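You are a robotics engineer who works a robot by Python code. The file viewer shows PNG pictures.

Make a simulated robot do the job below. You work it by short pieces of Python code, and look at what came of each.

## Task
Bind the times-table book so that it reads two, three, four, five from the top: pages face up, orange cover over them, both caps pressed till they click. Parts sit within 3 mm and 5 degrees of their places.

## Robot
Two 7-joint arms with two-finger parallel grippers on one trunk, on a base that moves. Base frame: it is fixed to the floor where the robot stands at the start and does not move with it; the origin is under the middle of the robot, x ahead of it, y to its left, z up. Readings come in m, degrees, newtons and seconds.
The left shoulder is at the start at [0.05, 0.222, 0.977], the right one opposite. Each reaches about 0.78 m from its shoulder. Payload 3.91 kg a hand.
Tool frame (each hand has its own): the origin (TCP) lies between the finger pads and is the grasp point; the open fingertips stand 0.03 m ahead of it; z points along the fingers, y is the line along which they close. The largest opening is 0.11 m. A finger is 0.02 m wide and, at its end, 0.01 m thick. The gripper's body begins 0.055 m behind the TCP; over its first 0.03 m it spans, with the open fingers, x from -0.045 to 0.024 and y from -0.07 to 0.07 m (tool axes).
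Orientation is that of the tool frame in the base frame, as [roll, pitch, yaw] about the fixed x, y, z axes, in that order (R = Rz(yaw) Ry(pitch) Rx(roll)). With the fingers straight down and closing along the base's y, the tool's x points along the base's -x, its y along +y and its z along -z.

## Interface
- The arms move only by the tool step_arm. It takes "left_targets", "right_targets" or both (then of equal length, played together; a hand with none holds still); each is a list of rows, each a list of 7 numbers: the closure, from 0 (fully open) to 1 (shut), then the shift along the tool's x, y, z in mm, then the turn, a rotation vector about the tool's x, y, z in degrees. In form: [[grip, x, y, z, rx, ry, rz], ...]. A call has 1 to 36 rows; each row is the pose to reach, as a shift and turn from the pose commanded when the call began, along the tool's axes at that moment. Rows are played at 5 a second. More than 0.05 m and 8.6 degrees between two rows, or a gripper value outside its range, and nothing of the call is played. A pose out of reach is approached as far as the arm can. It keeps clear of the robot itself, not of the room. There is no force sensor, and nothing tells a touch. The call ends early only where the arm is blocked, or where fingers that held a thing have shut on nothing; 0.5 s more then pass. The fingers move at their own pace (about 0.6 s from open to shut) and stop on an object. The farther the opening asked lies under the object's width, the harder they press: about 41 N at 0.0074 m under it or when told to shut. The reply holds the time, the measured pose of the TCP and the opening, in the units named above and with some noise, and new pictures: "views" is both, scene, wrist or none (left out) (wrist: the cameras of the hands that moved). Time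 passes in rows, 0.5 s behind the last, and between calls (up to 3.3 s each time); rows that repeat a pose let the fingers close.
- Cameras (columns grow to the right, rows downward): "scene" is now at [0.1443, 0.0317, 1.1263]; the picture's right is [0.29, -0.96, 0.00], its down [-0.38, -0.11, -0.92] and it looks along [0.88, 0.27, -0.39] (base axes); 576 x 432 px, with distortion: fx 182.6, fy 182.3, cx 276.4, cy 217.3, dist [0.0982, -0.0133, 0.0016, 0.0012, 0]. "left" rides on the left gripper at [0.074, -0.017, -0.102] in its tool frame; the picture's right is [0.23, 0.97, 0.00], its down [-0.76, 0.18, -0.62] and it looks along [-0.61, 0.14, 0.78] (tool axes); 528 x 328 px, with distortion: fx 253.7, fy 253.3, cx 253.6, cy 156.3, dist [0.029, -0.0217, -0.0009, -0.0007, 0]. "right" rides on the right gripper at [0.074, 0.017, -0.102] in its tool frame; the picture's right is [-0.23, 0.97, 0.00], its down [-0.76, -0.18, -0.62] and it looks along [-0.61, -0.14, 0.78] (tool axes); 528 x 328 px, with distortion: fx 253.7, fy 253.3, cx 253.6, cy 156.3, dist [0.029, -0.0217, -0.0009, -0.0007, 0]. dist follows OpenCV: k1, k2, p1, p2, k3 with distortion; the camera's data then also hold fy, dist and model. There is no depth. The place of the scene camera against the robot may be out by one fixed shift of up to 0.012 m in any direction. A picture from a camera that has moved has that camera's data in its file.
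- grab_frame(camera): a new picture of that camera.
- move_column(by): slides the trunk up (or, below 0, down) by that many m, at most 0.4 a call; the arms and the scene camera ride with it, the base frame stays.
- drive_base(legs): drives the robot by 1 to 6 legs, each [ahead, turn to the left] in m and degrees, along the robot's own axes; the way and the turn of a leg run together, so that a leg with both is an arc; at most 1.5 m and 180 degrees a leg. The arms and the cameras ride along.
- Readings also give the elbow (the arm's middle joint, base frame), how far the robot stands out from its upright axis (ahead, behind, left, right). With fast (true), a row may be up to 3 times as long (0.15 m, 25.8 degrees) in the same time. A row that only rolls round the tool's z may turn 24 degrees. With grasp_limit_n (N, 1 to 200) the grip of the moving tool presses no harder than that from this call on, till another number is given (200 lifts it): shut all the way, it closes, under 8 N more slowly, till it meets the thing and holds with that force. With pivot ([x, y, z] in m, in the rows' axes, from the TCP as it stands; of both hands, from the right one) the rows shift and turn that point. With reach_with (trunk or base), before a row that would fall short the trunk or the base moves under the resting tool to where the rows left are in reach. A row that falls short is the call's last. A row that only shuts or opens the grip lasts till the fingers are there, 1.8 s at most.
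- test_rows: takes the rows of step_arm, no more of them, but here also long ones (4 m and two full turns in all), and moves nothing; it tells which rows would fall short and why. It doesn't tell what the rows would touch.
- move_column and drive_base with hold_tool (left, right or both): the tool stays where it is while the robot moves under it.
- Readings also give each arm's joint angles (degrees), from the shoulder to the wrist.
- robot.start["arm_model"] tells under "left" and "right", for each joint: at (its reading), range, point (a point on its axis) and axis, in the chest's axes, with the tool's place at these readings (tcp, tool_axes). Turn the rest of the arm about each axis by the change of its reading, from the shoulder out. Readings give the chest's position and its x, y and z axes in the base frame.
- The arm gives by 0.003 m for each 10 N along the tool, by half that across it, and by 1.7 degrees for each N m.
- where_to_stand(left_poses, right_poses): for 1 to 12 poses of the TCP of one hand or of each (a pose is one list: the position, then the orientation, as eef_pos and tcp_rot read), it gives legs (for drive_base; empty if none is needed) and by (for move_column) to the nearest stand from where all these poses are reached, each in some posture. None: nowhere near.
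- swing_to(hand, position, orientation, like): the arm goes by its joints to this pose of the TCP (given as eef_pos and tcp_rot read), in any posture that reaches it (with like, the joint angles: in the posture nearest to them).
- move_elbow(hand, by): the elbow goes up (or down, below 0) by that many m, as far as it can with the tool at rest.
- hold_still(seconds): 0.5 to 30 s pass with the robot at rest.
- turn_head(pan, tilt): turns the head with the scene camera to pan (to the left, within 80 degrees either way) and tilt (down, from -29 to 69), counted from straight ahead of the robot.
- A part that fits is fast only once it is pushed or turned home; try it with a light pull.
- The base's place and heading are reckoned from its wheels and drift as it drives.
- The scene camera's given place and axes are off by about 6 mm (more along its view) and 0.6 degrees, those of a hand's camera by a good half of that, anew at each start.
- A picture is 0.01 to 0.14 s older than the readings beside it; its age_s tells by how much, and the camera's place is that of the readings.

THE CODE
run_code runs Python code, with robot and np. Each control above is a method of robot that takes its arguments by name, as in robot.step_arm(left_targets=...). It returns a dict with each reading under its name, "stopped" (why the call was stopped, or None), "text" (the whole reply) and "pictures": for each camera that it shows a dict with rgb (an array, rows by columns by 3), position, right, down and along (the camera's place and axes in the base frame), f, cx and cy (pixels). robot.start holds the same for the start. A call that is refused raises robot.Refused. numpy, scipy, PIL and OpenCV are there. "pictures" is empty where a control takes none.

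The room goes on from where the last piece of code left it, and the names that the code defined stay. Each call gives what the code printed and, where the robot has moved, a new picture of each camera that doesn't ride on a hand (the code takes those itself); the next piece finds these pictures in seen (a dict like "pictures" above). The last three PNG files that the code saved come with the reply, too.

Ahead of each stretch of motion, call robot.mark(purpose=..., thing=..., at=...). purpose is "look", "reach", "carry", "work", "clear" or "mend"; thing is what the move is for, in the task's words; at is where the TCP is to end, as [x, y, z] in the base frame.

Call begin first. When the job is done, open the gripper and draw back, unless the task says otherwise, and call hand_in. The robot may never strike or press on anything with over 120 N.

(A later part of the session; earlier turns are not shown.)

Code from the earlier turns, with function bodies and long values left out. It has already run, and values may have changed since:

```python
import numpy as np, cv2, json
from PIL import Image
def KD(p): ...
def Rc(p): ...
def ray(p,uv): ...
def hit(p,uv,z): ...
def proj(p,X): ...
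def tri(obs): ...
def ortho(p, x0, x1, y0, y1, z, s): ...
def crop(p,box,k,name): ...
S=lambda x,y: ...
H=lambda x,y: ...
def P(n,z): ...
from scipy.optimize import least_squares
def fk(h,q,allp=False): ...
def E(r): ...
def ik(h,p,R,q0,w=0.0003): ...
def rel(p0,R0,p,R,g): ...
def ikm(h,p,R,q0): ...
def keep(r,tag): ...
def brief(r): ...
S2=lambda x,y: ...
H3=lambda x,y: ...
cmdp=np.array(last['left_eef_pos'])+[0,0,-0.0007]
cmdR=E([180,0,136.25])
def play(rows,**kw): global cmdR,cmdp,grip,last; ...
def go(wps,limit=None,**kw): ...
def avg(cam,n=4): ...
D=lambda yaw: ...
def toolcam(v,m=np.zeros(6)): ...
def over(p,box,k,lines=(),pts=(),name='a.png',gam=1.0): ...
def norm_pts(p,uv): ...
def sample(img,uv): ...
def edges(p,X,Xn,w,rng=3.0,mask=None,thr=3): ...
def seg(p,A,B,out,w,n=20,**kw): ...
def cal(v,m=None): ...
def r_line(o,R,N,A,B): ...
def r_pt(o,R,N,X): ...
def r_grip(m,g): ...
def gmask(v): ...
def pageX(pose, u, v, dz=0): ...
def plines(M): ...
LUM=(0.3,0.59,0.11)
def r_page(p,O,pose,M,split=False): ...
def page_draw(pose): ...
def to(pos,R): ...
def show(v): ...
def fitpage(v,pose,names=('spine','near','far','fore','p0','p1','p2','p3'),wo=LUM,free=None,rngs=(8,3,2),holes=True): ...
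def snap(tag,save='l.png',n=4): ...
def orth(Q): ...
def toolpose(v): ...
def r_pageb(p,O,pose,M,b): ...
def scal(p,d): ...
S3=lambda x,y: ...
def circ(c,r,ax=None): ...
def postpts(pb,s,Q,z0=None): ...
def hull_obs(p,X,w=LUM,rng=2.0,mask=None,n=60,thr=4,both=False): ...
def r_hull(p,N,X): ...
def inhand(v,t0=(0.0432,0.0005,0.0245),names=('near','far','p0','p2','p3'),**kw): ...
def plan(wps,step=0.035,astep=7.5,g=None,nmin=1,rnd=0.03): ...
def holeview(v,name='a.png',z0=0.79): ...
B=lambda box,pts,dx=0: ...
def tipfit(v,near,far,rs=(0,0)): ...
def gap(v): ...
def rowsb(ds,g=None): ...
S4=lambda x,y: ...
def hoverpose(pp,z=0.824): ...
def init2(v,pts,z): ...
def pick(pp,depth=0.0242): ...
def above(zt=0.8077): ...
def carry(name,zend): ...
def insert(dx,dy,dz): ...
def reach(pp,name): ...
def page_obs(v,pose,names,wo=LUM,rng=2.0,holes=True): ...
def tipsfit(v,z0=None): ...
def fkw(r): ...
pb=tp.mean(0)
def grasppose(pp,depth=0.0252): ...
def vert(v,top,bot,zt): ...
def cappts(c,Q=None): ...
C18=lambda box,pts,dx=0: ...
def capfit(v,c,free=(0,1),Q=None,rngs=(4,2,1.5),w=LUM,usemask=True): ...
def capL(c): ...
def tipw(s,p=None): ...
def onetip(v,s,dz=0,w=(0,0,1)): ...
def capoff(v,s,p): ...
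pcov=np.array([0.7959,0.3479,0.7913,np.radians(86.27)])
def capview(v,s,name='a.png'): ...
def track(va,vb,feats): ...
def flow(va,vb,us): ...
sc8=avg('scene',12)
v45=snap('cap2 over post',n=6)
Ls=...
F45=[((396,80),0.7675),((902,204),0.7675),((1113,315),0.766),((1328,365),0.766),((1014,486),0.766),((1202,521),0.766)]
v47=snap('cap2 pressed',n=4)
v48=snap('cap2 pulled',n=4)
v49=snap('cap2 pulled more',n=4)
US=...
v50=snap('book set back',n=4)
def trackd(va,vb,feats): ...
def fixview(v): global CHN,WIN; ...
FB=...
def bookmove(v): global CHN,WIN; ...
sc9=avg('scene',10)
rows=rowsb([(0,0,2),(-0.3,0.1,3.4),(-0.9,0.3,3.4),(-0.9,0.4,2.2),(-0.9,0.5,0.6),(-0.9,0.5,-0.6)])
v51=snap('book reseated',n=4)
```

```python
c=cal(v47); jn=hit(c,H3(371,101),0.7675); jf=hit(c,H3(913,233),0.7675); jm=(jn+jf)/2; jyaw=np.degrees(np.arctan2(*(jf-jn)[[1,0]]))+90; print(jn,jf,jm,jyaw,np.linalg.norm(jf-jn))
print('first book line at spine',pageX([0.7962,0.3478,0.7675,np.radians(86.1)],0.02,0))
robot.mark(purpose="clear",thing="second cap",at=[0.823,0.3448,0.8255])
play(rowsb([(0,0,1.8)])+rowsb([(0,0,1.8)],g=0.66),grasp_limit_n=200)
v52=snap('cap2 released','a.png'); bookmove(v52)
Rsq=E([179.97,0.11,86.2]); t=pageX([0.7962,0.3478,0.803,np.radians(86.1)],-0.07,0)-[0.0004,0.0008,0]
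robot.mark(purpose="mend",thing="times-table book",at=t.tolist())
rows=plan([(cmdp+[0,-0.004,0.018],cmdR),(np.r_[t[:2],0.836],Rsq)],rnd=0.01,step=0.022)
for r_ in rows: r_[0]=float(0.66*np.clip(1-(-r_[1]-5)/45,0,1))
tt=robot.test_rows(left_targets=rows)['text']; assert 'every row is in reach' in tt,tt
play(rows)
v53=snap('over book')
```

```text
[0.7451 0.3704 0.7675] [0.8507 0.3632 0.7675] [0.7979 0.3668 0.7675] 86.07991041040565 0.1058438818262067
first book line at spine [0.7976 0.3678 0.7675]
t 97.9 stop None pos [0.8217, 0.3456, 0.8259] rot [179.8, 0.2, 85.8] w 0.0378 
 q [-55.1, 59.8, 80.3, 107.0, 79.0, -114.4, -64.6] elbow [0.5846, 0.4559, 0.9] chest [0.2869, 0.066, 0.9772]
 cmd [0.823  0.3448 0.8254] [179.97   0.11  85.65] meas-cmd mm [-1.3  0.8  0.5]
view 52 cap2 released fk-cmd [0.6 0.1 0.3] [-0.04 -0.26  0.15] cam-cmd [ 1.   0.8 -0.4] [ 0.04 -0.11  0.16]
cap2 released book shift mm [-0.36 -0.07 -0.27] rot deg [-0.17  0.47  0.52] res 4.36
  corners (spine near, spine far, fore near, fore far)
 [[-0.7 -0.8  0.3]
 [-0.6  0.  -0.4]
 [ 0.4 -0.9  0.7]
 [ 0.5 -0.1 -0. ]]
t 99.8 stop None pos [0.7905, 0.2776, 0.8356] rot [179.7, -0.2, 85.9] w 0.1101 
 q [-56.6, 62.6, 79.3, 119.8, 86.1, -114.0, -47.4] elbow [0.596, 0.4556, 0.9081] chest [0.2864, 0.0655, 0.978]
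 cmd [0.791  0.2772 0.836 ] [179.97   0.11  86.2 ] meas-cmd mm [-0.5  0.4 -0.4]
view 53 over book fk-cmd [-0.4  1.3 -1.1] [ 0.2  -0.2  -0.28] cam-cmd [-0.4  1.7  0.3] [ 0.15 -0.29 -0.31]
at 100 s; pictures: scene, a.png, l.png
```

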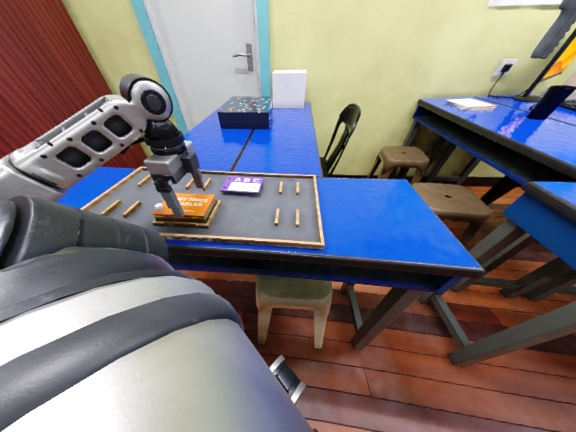

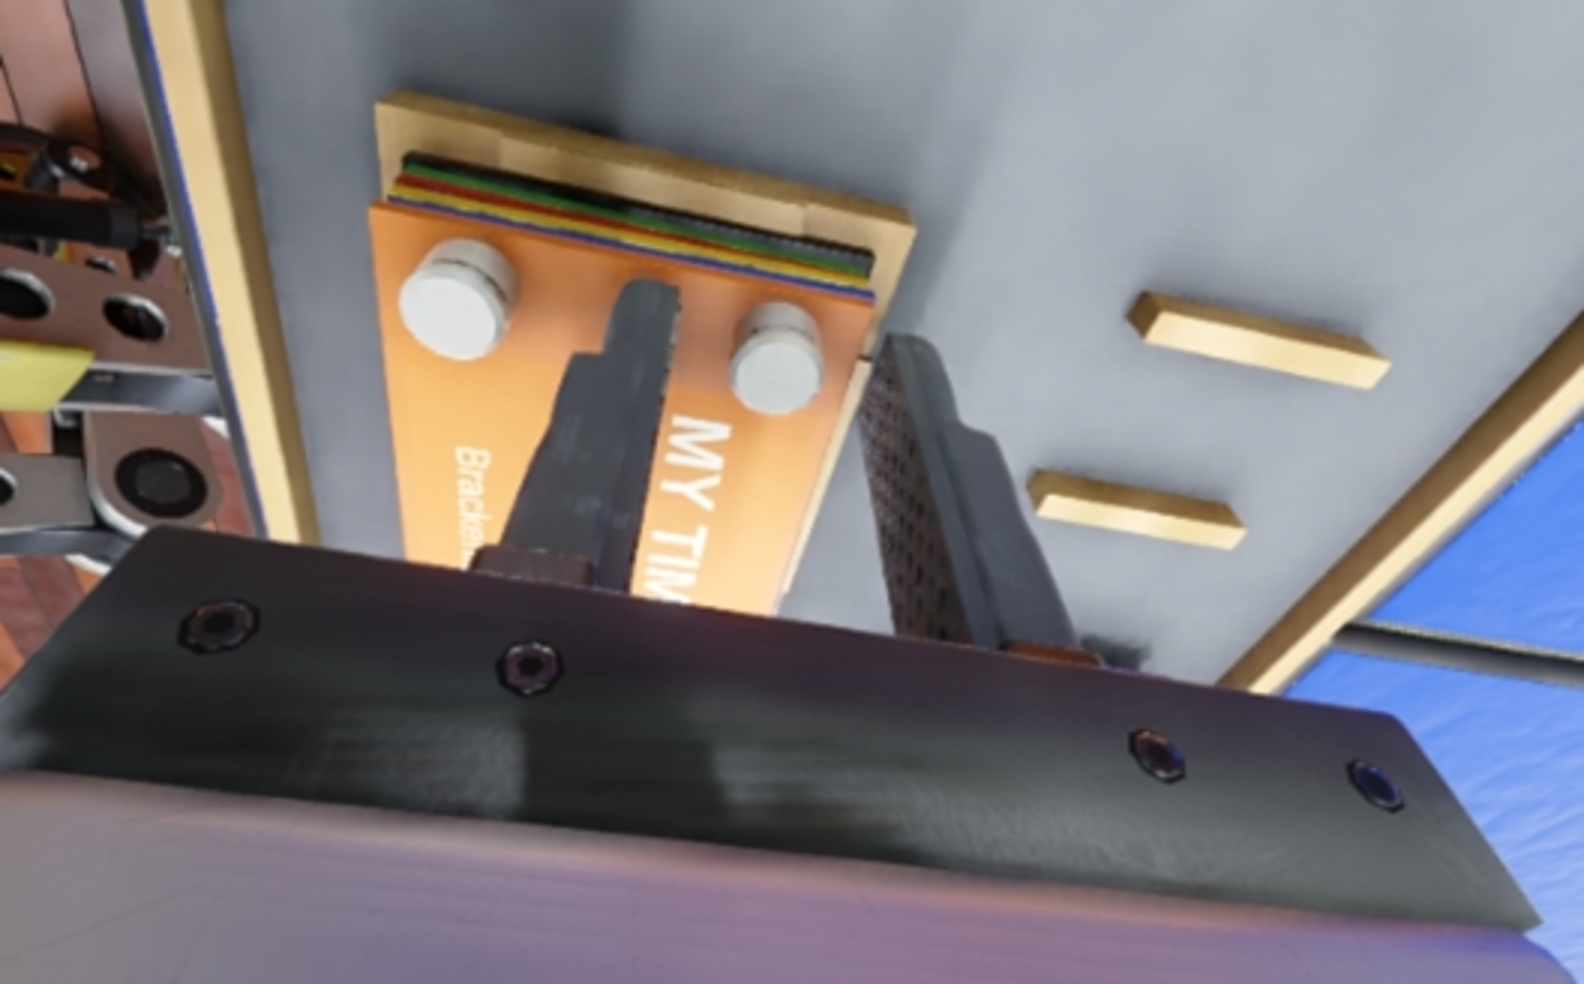

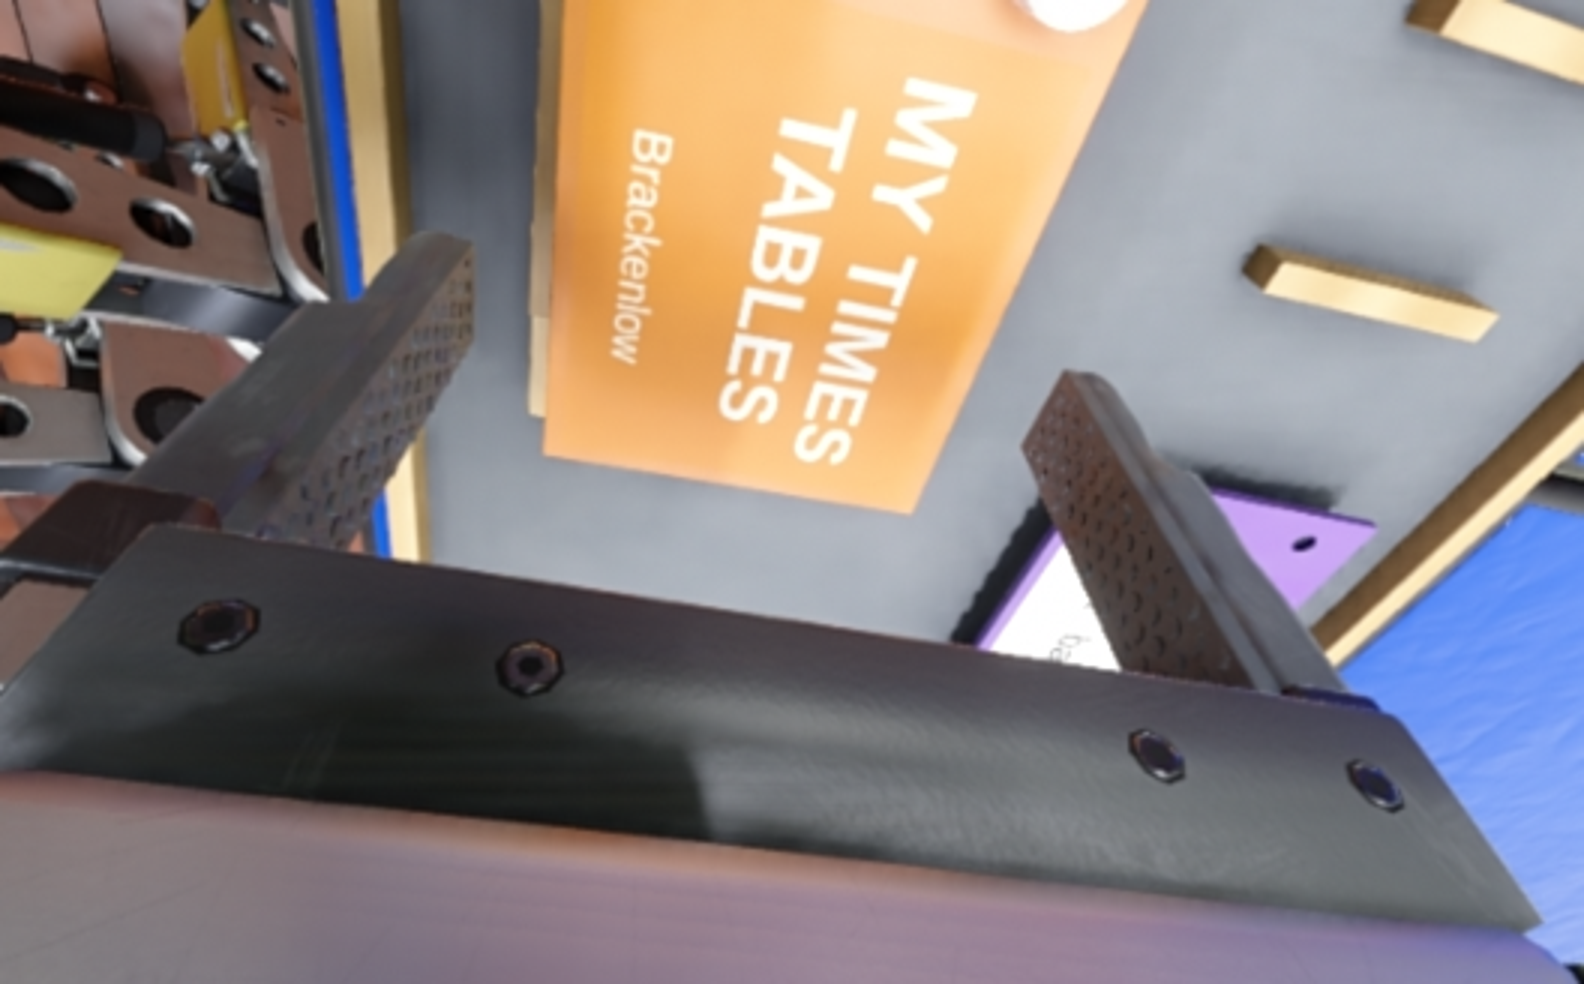

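```python
FB0=list(FB); FB=[FB0[i] for i in (0,1,2,3,7,8)]
bookmove(v52); bookmove(v51)
q,O=fitpage(v53,np.r_[pcov[:3],np.radians(86.6),0,0],names=('near','far','fore'),wo=(1,0,-0.5),rngs=(2,2,2,1.5),holes=False,free=[0,1,2,3])
for v in (v47,v52):
    a,_=capfit(v,tipw(-1)+[0,0,0.0035],(0,1,2),w=(0,0,1),rngs=(3,2,1.5))
b,_=capfit(v52,tipw(1)+[0,0,0.0035],(0,1,2),w=(0,0,1),rngs=(3,2,1.5)); print('cap spacing',np.linalg.norm(a-b))
sc10=avg('scene',10)
Image.fromarray(np.vstack([over(s_,(145,185,230,232),10,name=None) for s_ in (sc8,sc9,sc10)])).save('b.png')
Image.fromarray(np.vstack([over(v,(115,25,315,125),6,name=None) for v in (v51,v52)])).save('a.png')
```

```text
cap2 released book shift mm [-0.48 -0.06 -0.29] rot deg [0.14 0.19 0.68] res 0.12
  corners (spine near, spine far, fore near, fore far)
 [[-0.7 -0.9 -0. ]
 [-0.7  0.2 -0.3]
 [ 0.7 -1.  -0.3]
 [ 0.8  0.1 -0.6]]
book reseated book shift mm [-0.24 -0.42  1.39] rot deg [-0.46 -0.86  0.79] res 0.08
  corners (spine near, spine far, fore near, fore far)
 [[-0.1 -1.6  0.2]
 [-0.  -0.4  1.6]
 [ 1.6 -1.7  1.1]
 [ 1.7 -0.5  2.5]]
   {'fore': (24, -0.0, 0.07), 'near': (18, -0.01, 0.25), 'far': (22, 0.01, 0.12)}
  pose [0.7953 0.3479 0.791 ] [86.81  0.    0.  ] in tool mm [69.49 -0.46 44.01]
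  cap [0.769  0.3504 0.8054] in tool [  1.64 -55.63  18.09] n 57 res 0.18 0.44
  cap [0.7692 0.3513 0.8078] in tool [  2.28 -54.75  15.95] n 58 res -0.12 0.43
  cap [0.8238 0.3467 0.8053] in tool [ 1.73  0.07 18.59] n 51 res -0.09 0.39
cap spacing 0.054888065121452875
at 100 s; pictures: b.png, a.png
```

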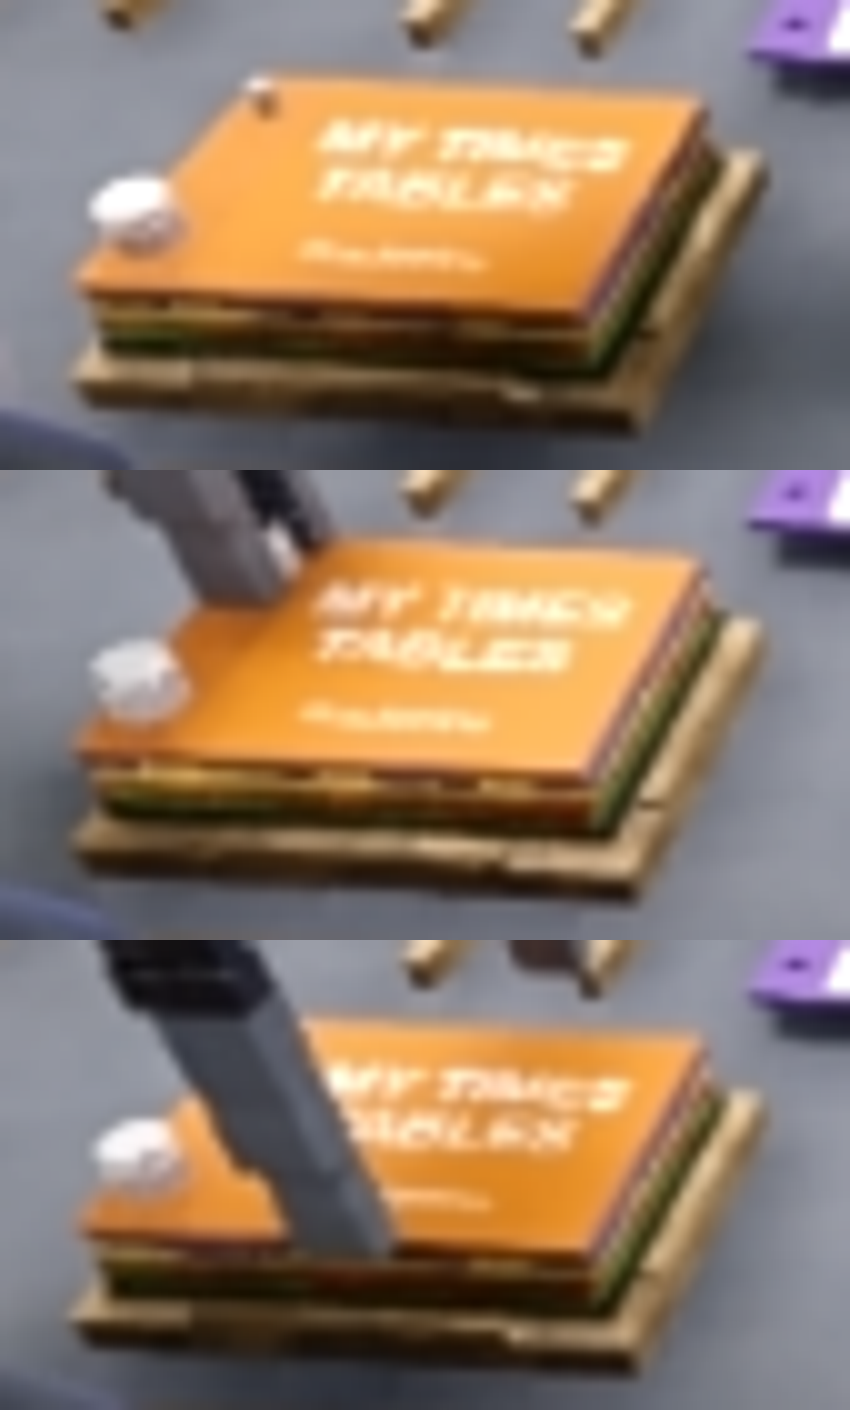

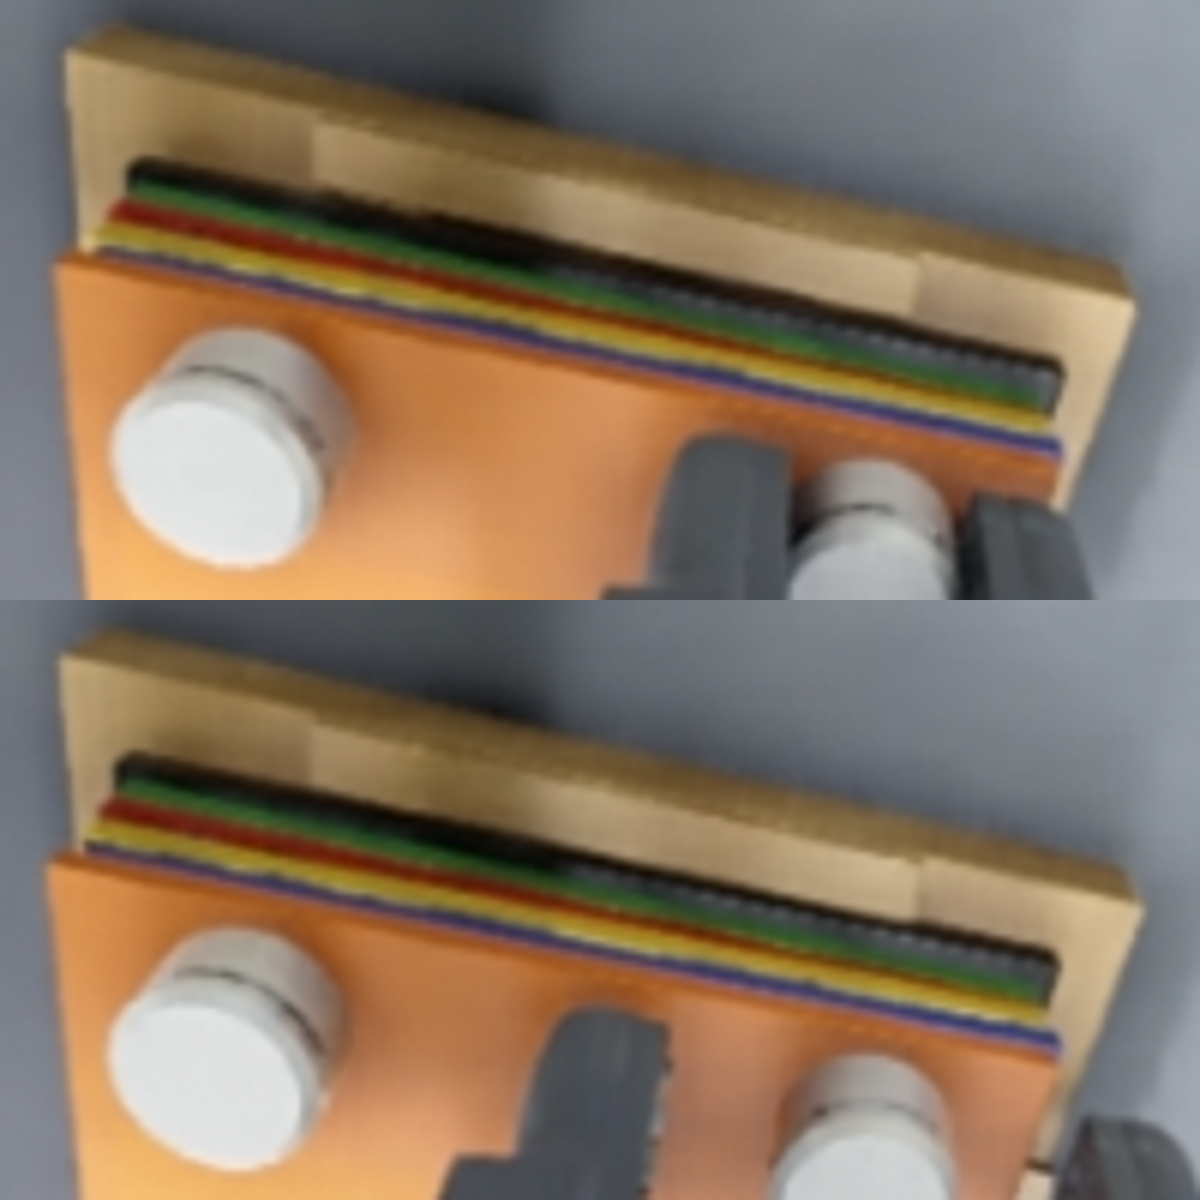

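```python
for t in ([0.80,0.31,0.93],[0.84,0.32,0.93],[0.82,0.25,0.93],[0.83,0.18,0.94]):
    rows=plan([(cmdp+[0,0,0.02],cmdR),(t,cmdR)],step=0.028,rnd=0.01)
    tt=robot.test_rows(left_targets=rows)['text']; print(t,tt)
    if 'every row is in reach' in tt: break
else: raise RuntimeError('none')
robot.mark(purpose="clear",thing="times-table book",at=t)
play(rows)
v54=snap('final',n=6)
sc11=avg('scene',10); over(sc11,(90,160,330,250),6,name='b.png')
c=cal(v52); pf=np.array([0.7962,0.3474,pb[2],np.radians(86.8)])
Ls=capL(tipw(-1,pf)+[0,0,0.0032])+capL(tipw(1,pf)+[0,0,0.0032])+page_draw([0.7959,0.3475,0.791,np.radians(86.9)])[:4]
over(c,(115,45,315,150),7,Ls,name='a.png');
```

```text
[0.8, 0.31, 0.93] left hand would fall short: row 3, 4, 5, 6, 7 (row 3: joint 1, 6 at its end (1 is at the shoulder); short by 0.019 m and 0.0 degrees; another posture of the arm reaches the last pose; with reach_with the robot looks for a place from which the rows are in reach)
[0.84, 0.32, 0.93] left hand would fall short: row 3, 4, 5, 6, 7, 8 (row 3: joint 1, 6 at its end (1 is at the shoulder); short by 0.01 m and 0.0 degrees; another posture of the arm reaches the last pose; with reach_with the robot looks for a place from which the rows are in reach)
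[0.82, 0.25, 0.93] left hand would fall short: row 3, 4, 5, 6, 7 (row 3: joint 1, 6 at its end (1 is at the shoulder); short by 0.01 m and 0.0 degrees; another posture of the arm reaches the last pose; with reach_with the robot looks for a place from which the rows are in reach)
[0.83, 0.18, 0.94] left hand would fall short: row 5, 6, 7, 8, 9 (row 5: joint 1, 6 at its end (1 is at the shoulder); short by 0.018 m and 0.0 degrees; another posture of the arm reaches the last pose; with reach_with the robot looks for a place from which the rows are in reach)
Traceback (most recent call last):
  File "code76", line 6, in <module>
    else: raise RuntimeError('none')
          ^^^^^^^^^^^^^^^^^^^^^^^^^^
RuntimeError: none
at 100 s; pictures: scene
```

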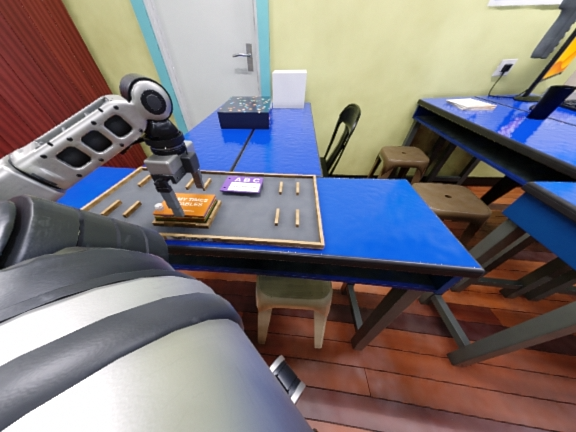

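```python
robot.mark(purpose="clear",thing="times-table book",at=[0.791,0.2775,0.956])
last=robot.move_column(by=0.12); brief(last)
sc11=avg('scene',10); over(sc11,(100,190,340,290),6,name='b.png')
p=avg('left',4); Image.fromarray(p['rgb']).resize((1056,656),Image.BICUBIC).save('l.png')
c=cal(v52); pf=np.array([0.7962,0.3474,pb[2],np.radians(86.8)])
Ls=capL(tipw(-1,pf)+[0,0,0.0032])+capL(tipw(1,pf)+[0,0,0.0032])+page_draw([0.7959,0.3475,0.791,np.radians(86.9)])[:4]
over(c,(115,45,315,150),7,Ls,name='a.png');
```

```text
t 101.8 stop None pos [0.7912, 0.279, 0.9542] rot [179.8, -0.2, 85.9] w 0.1101 
 q [-58.1, 62.7, 80.2, 119.7, 86.4, -113.2, -47.5] elbow [0.5936, 0.4576, 1.0326] chest [0.2859, 0.0656, 1.0972]
at 102 s; pictures: scene, b.png, l.png, a.png
```

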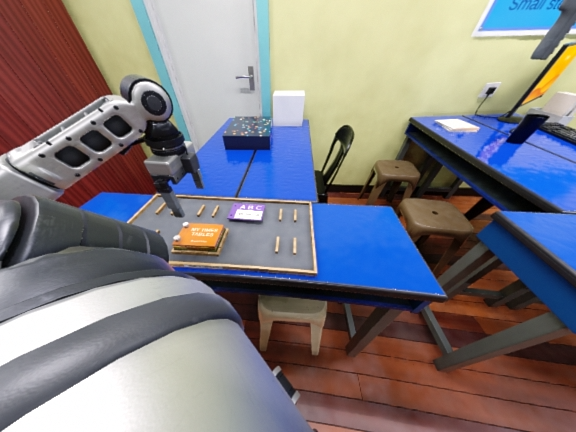

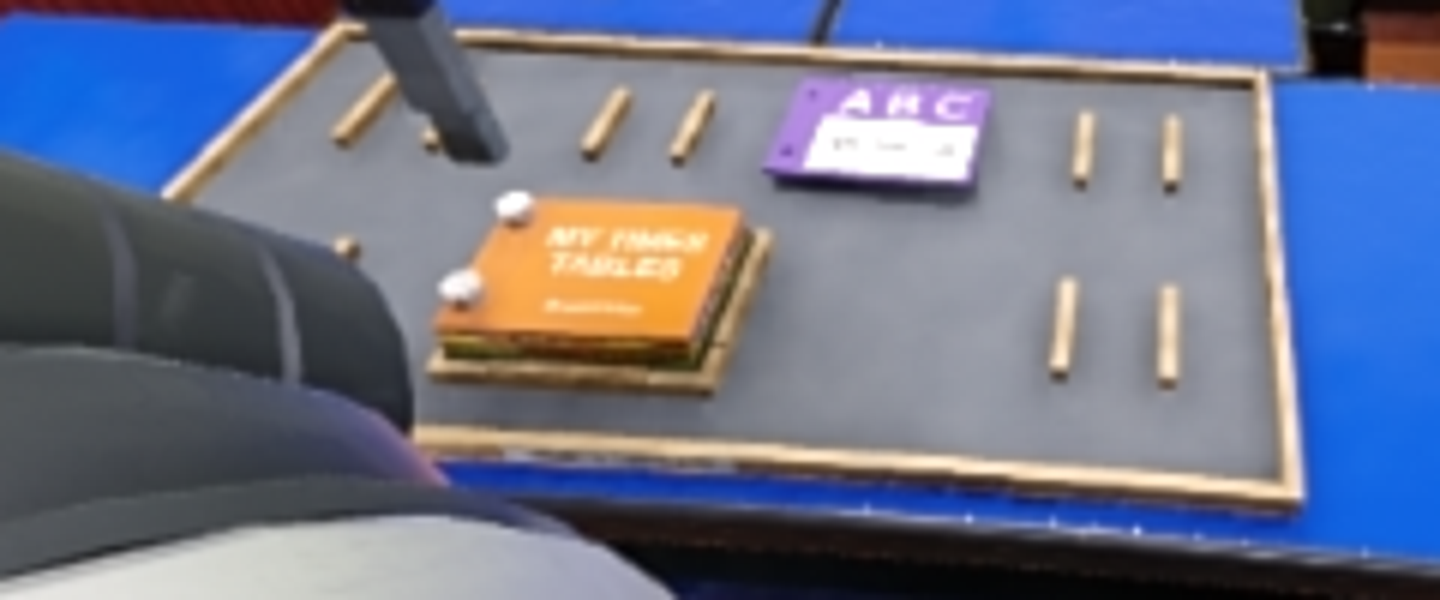

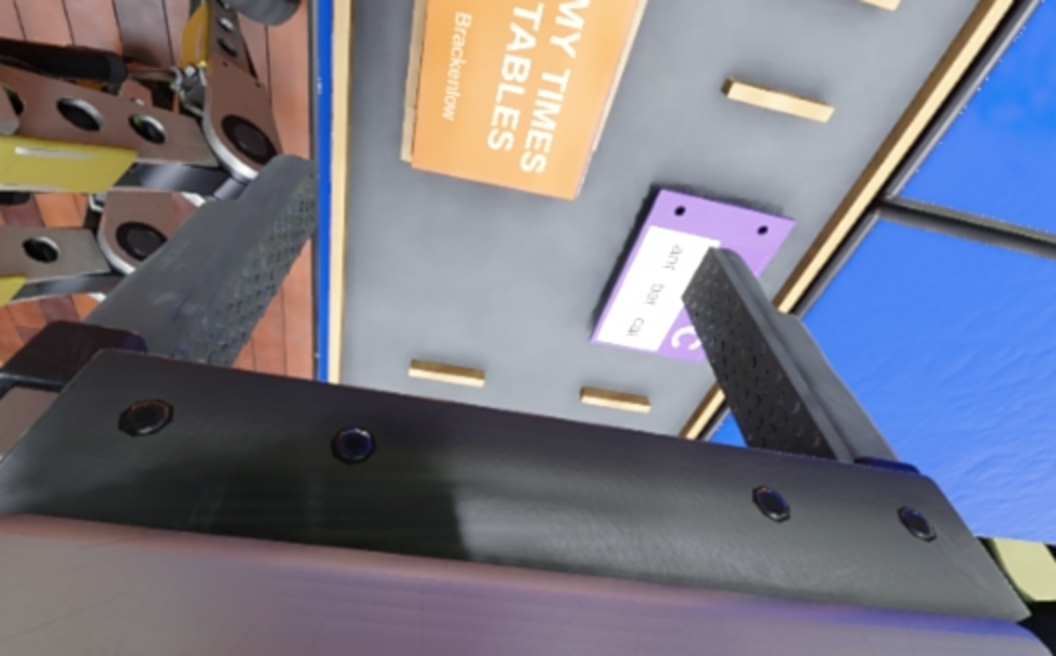

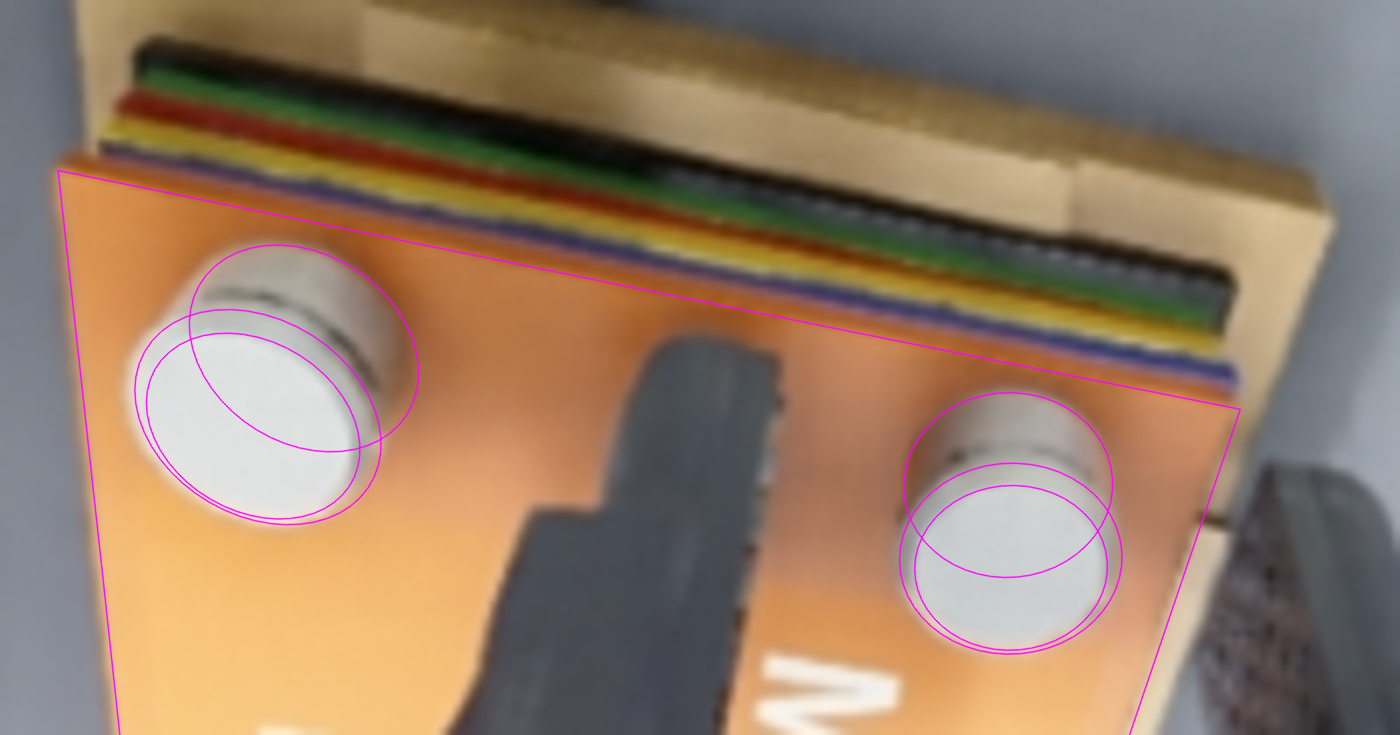

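Request:
hand_in()

```text
Handed in.
```

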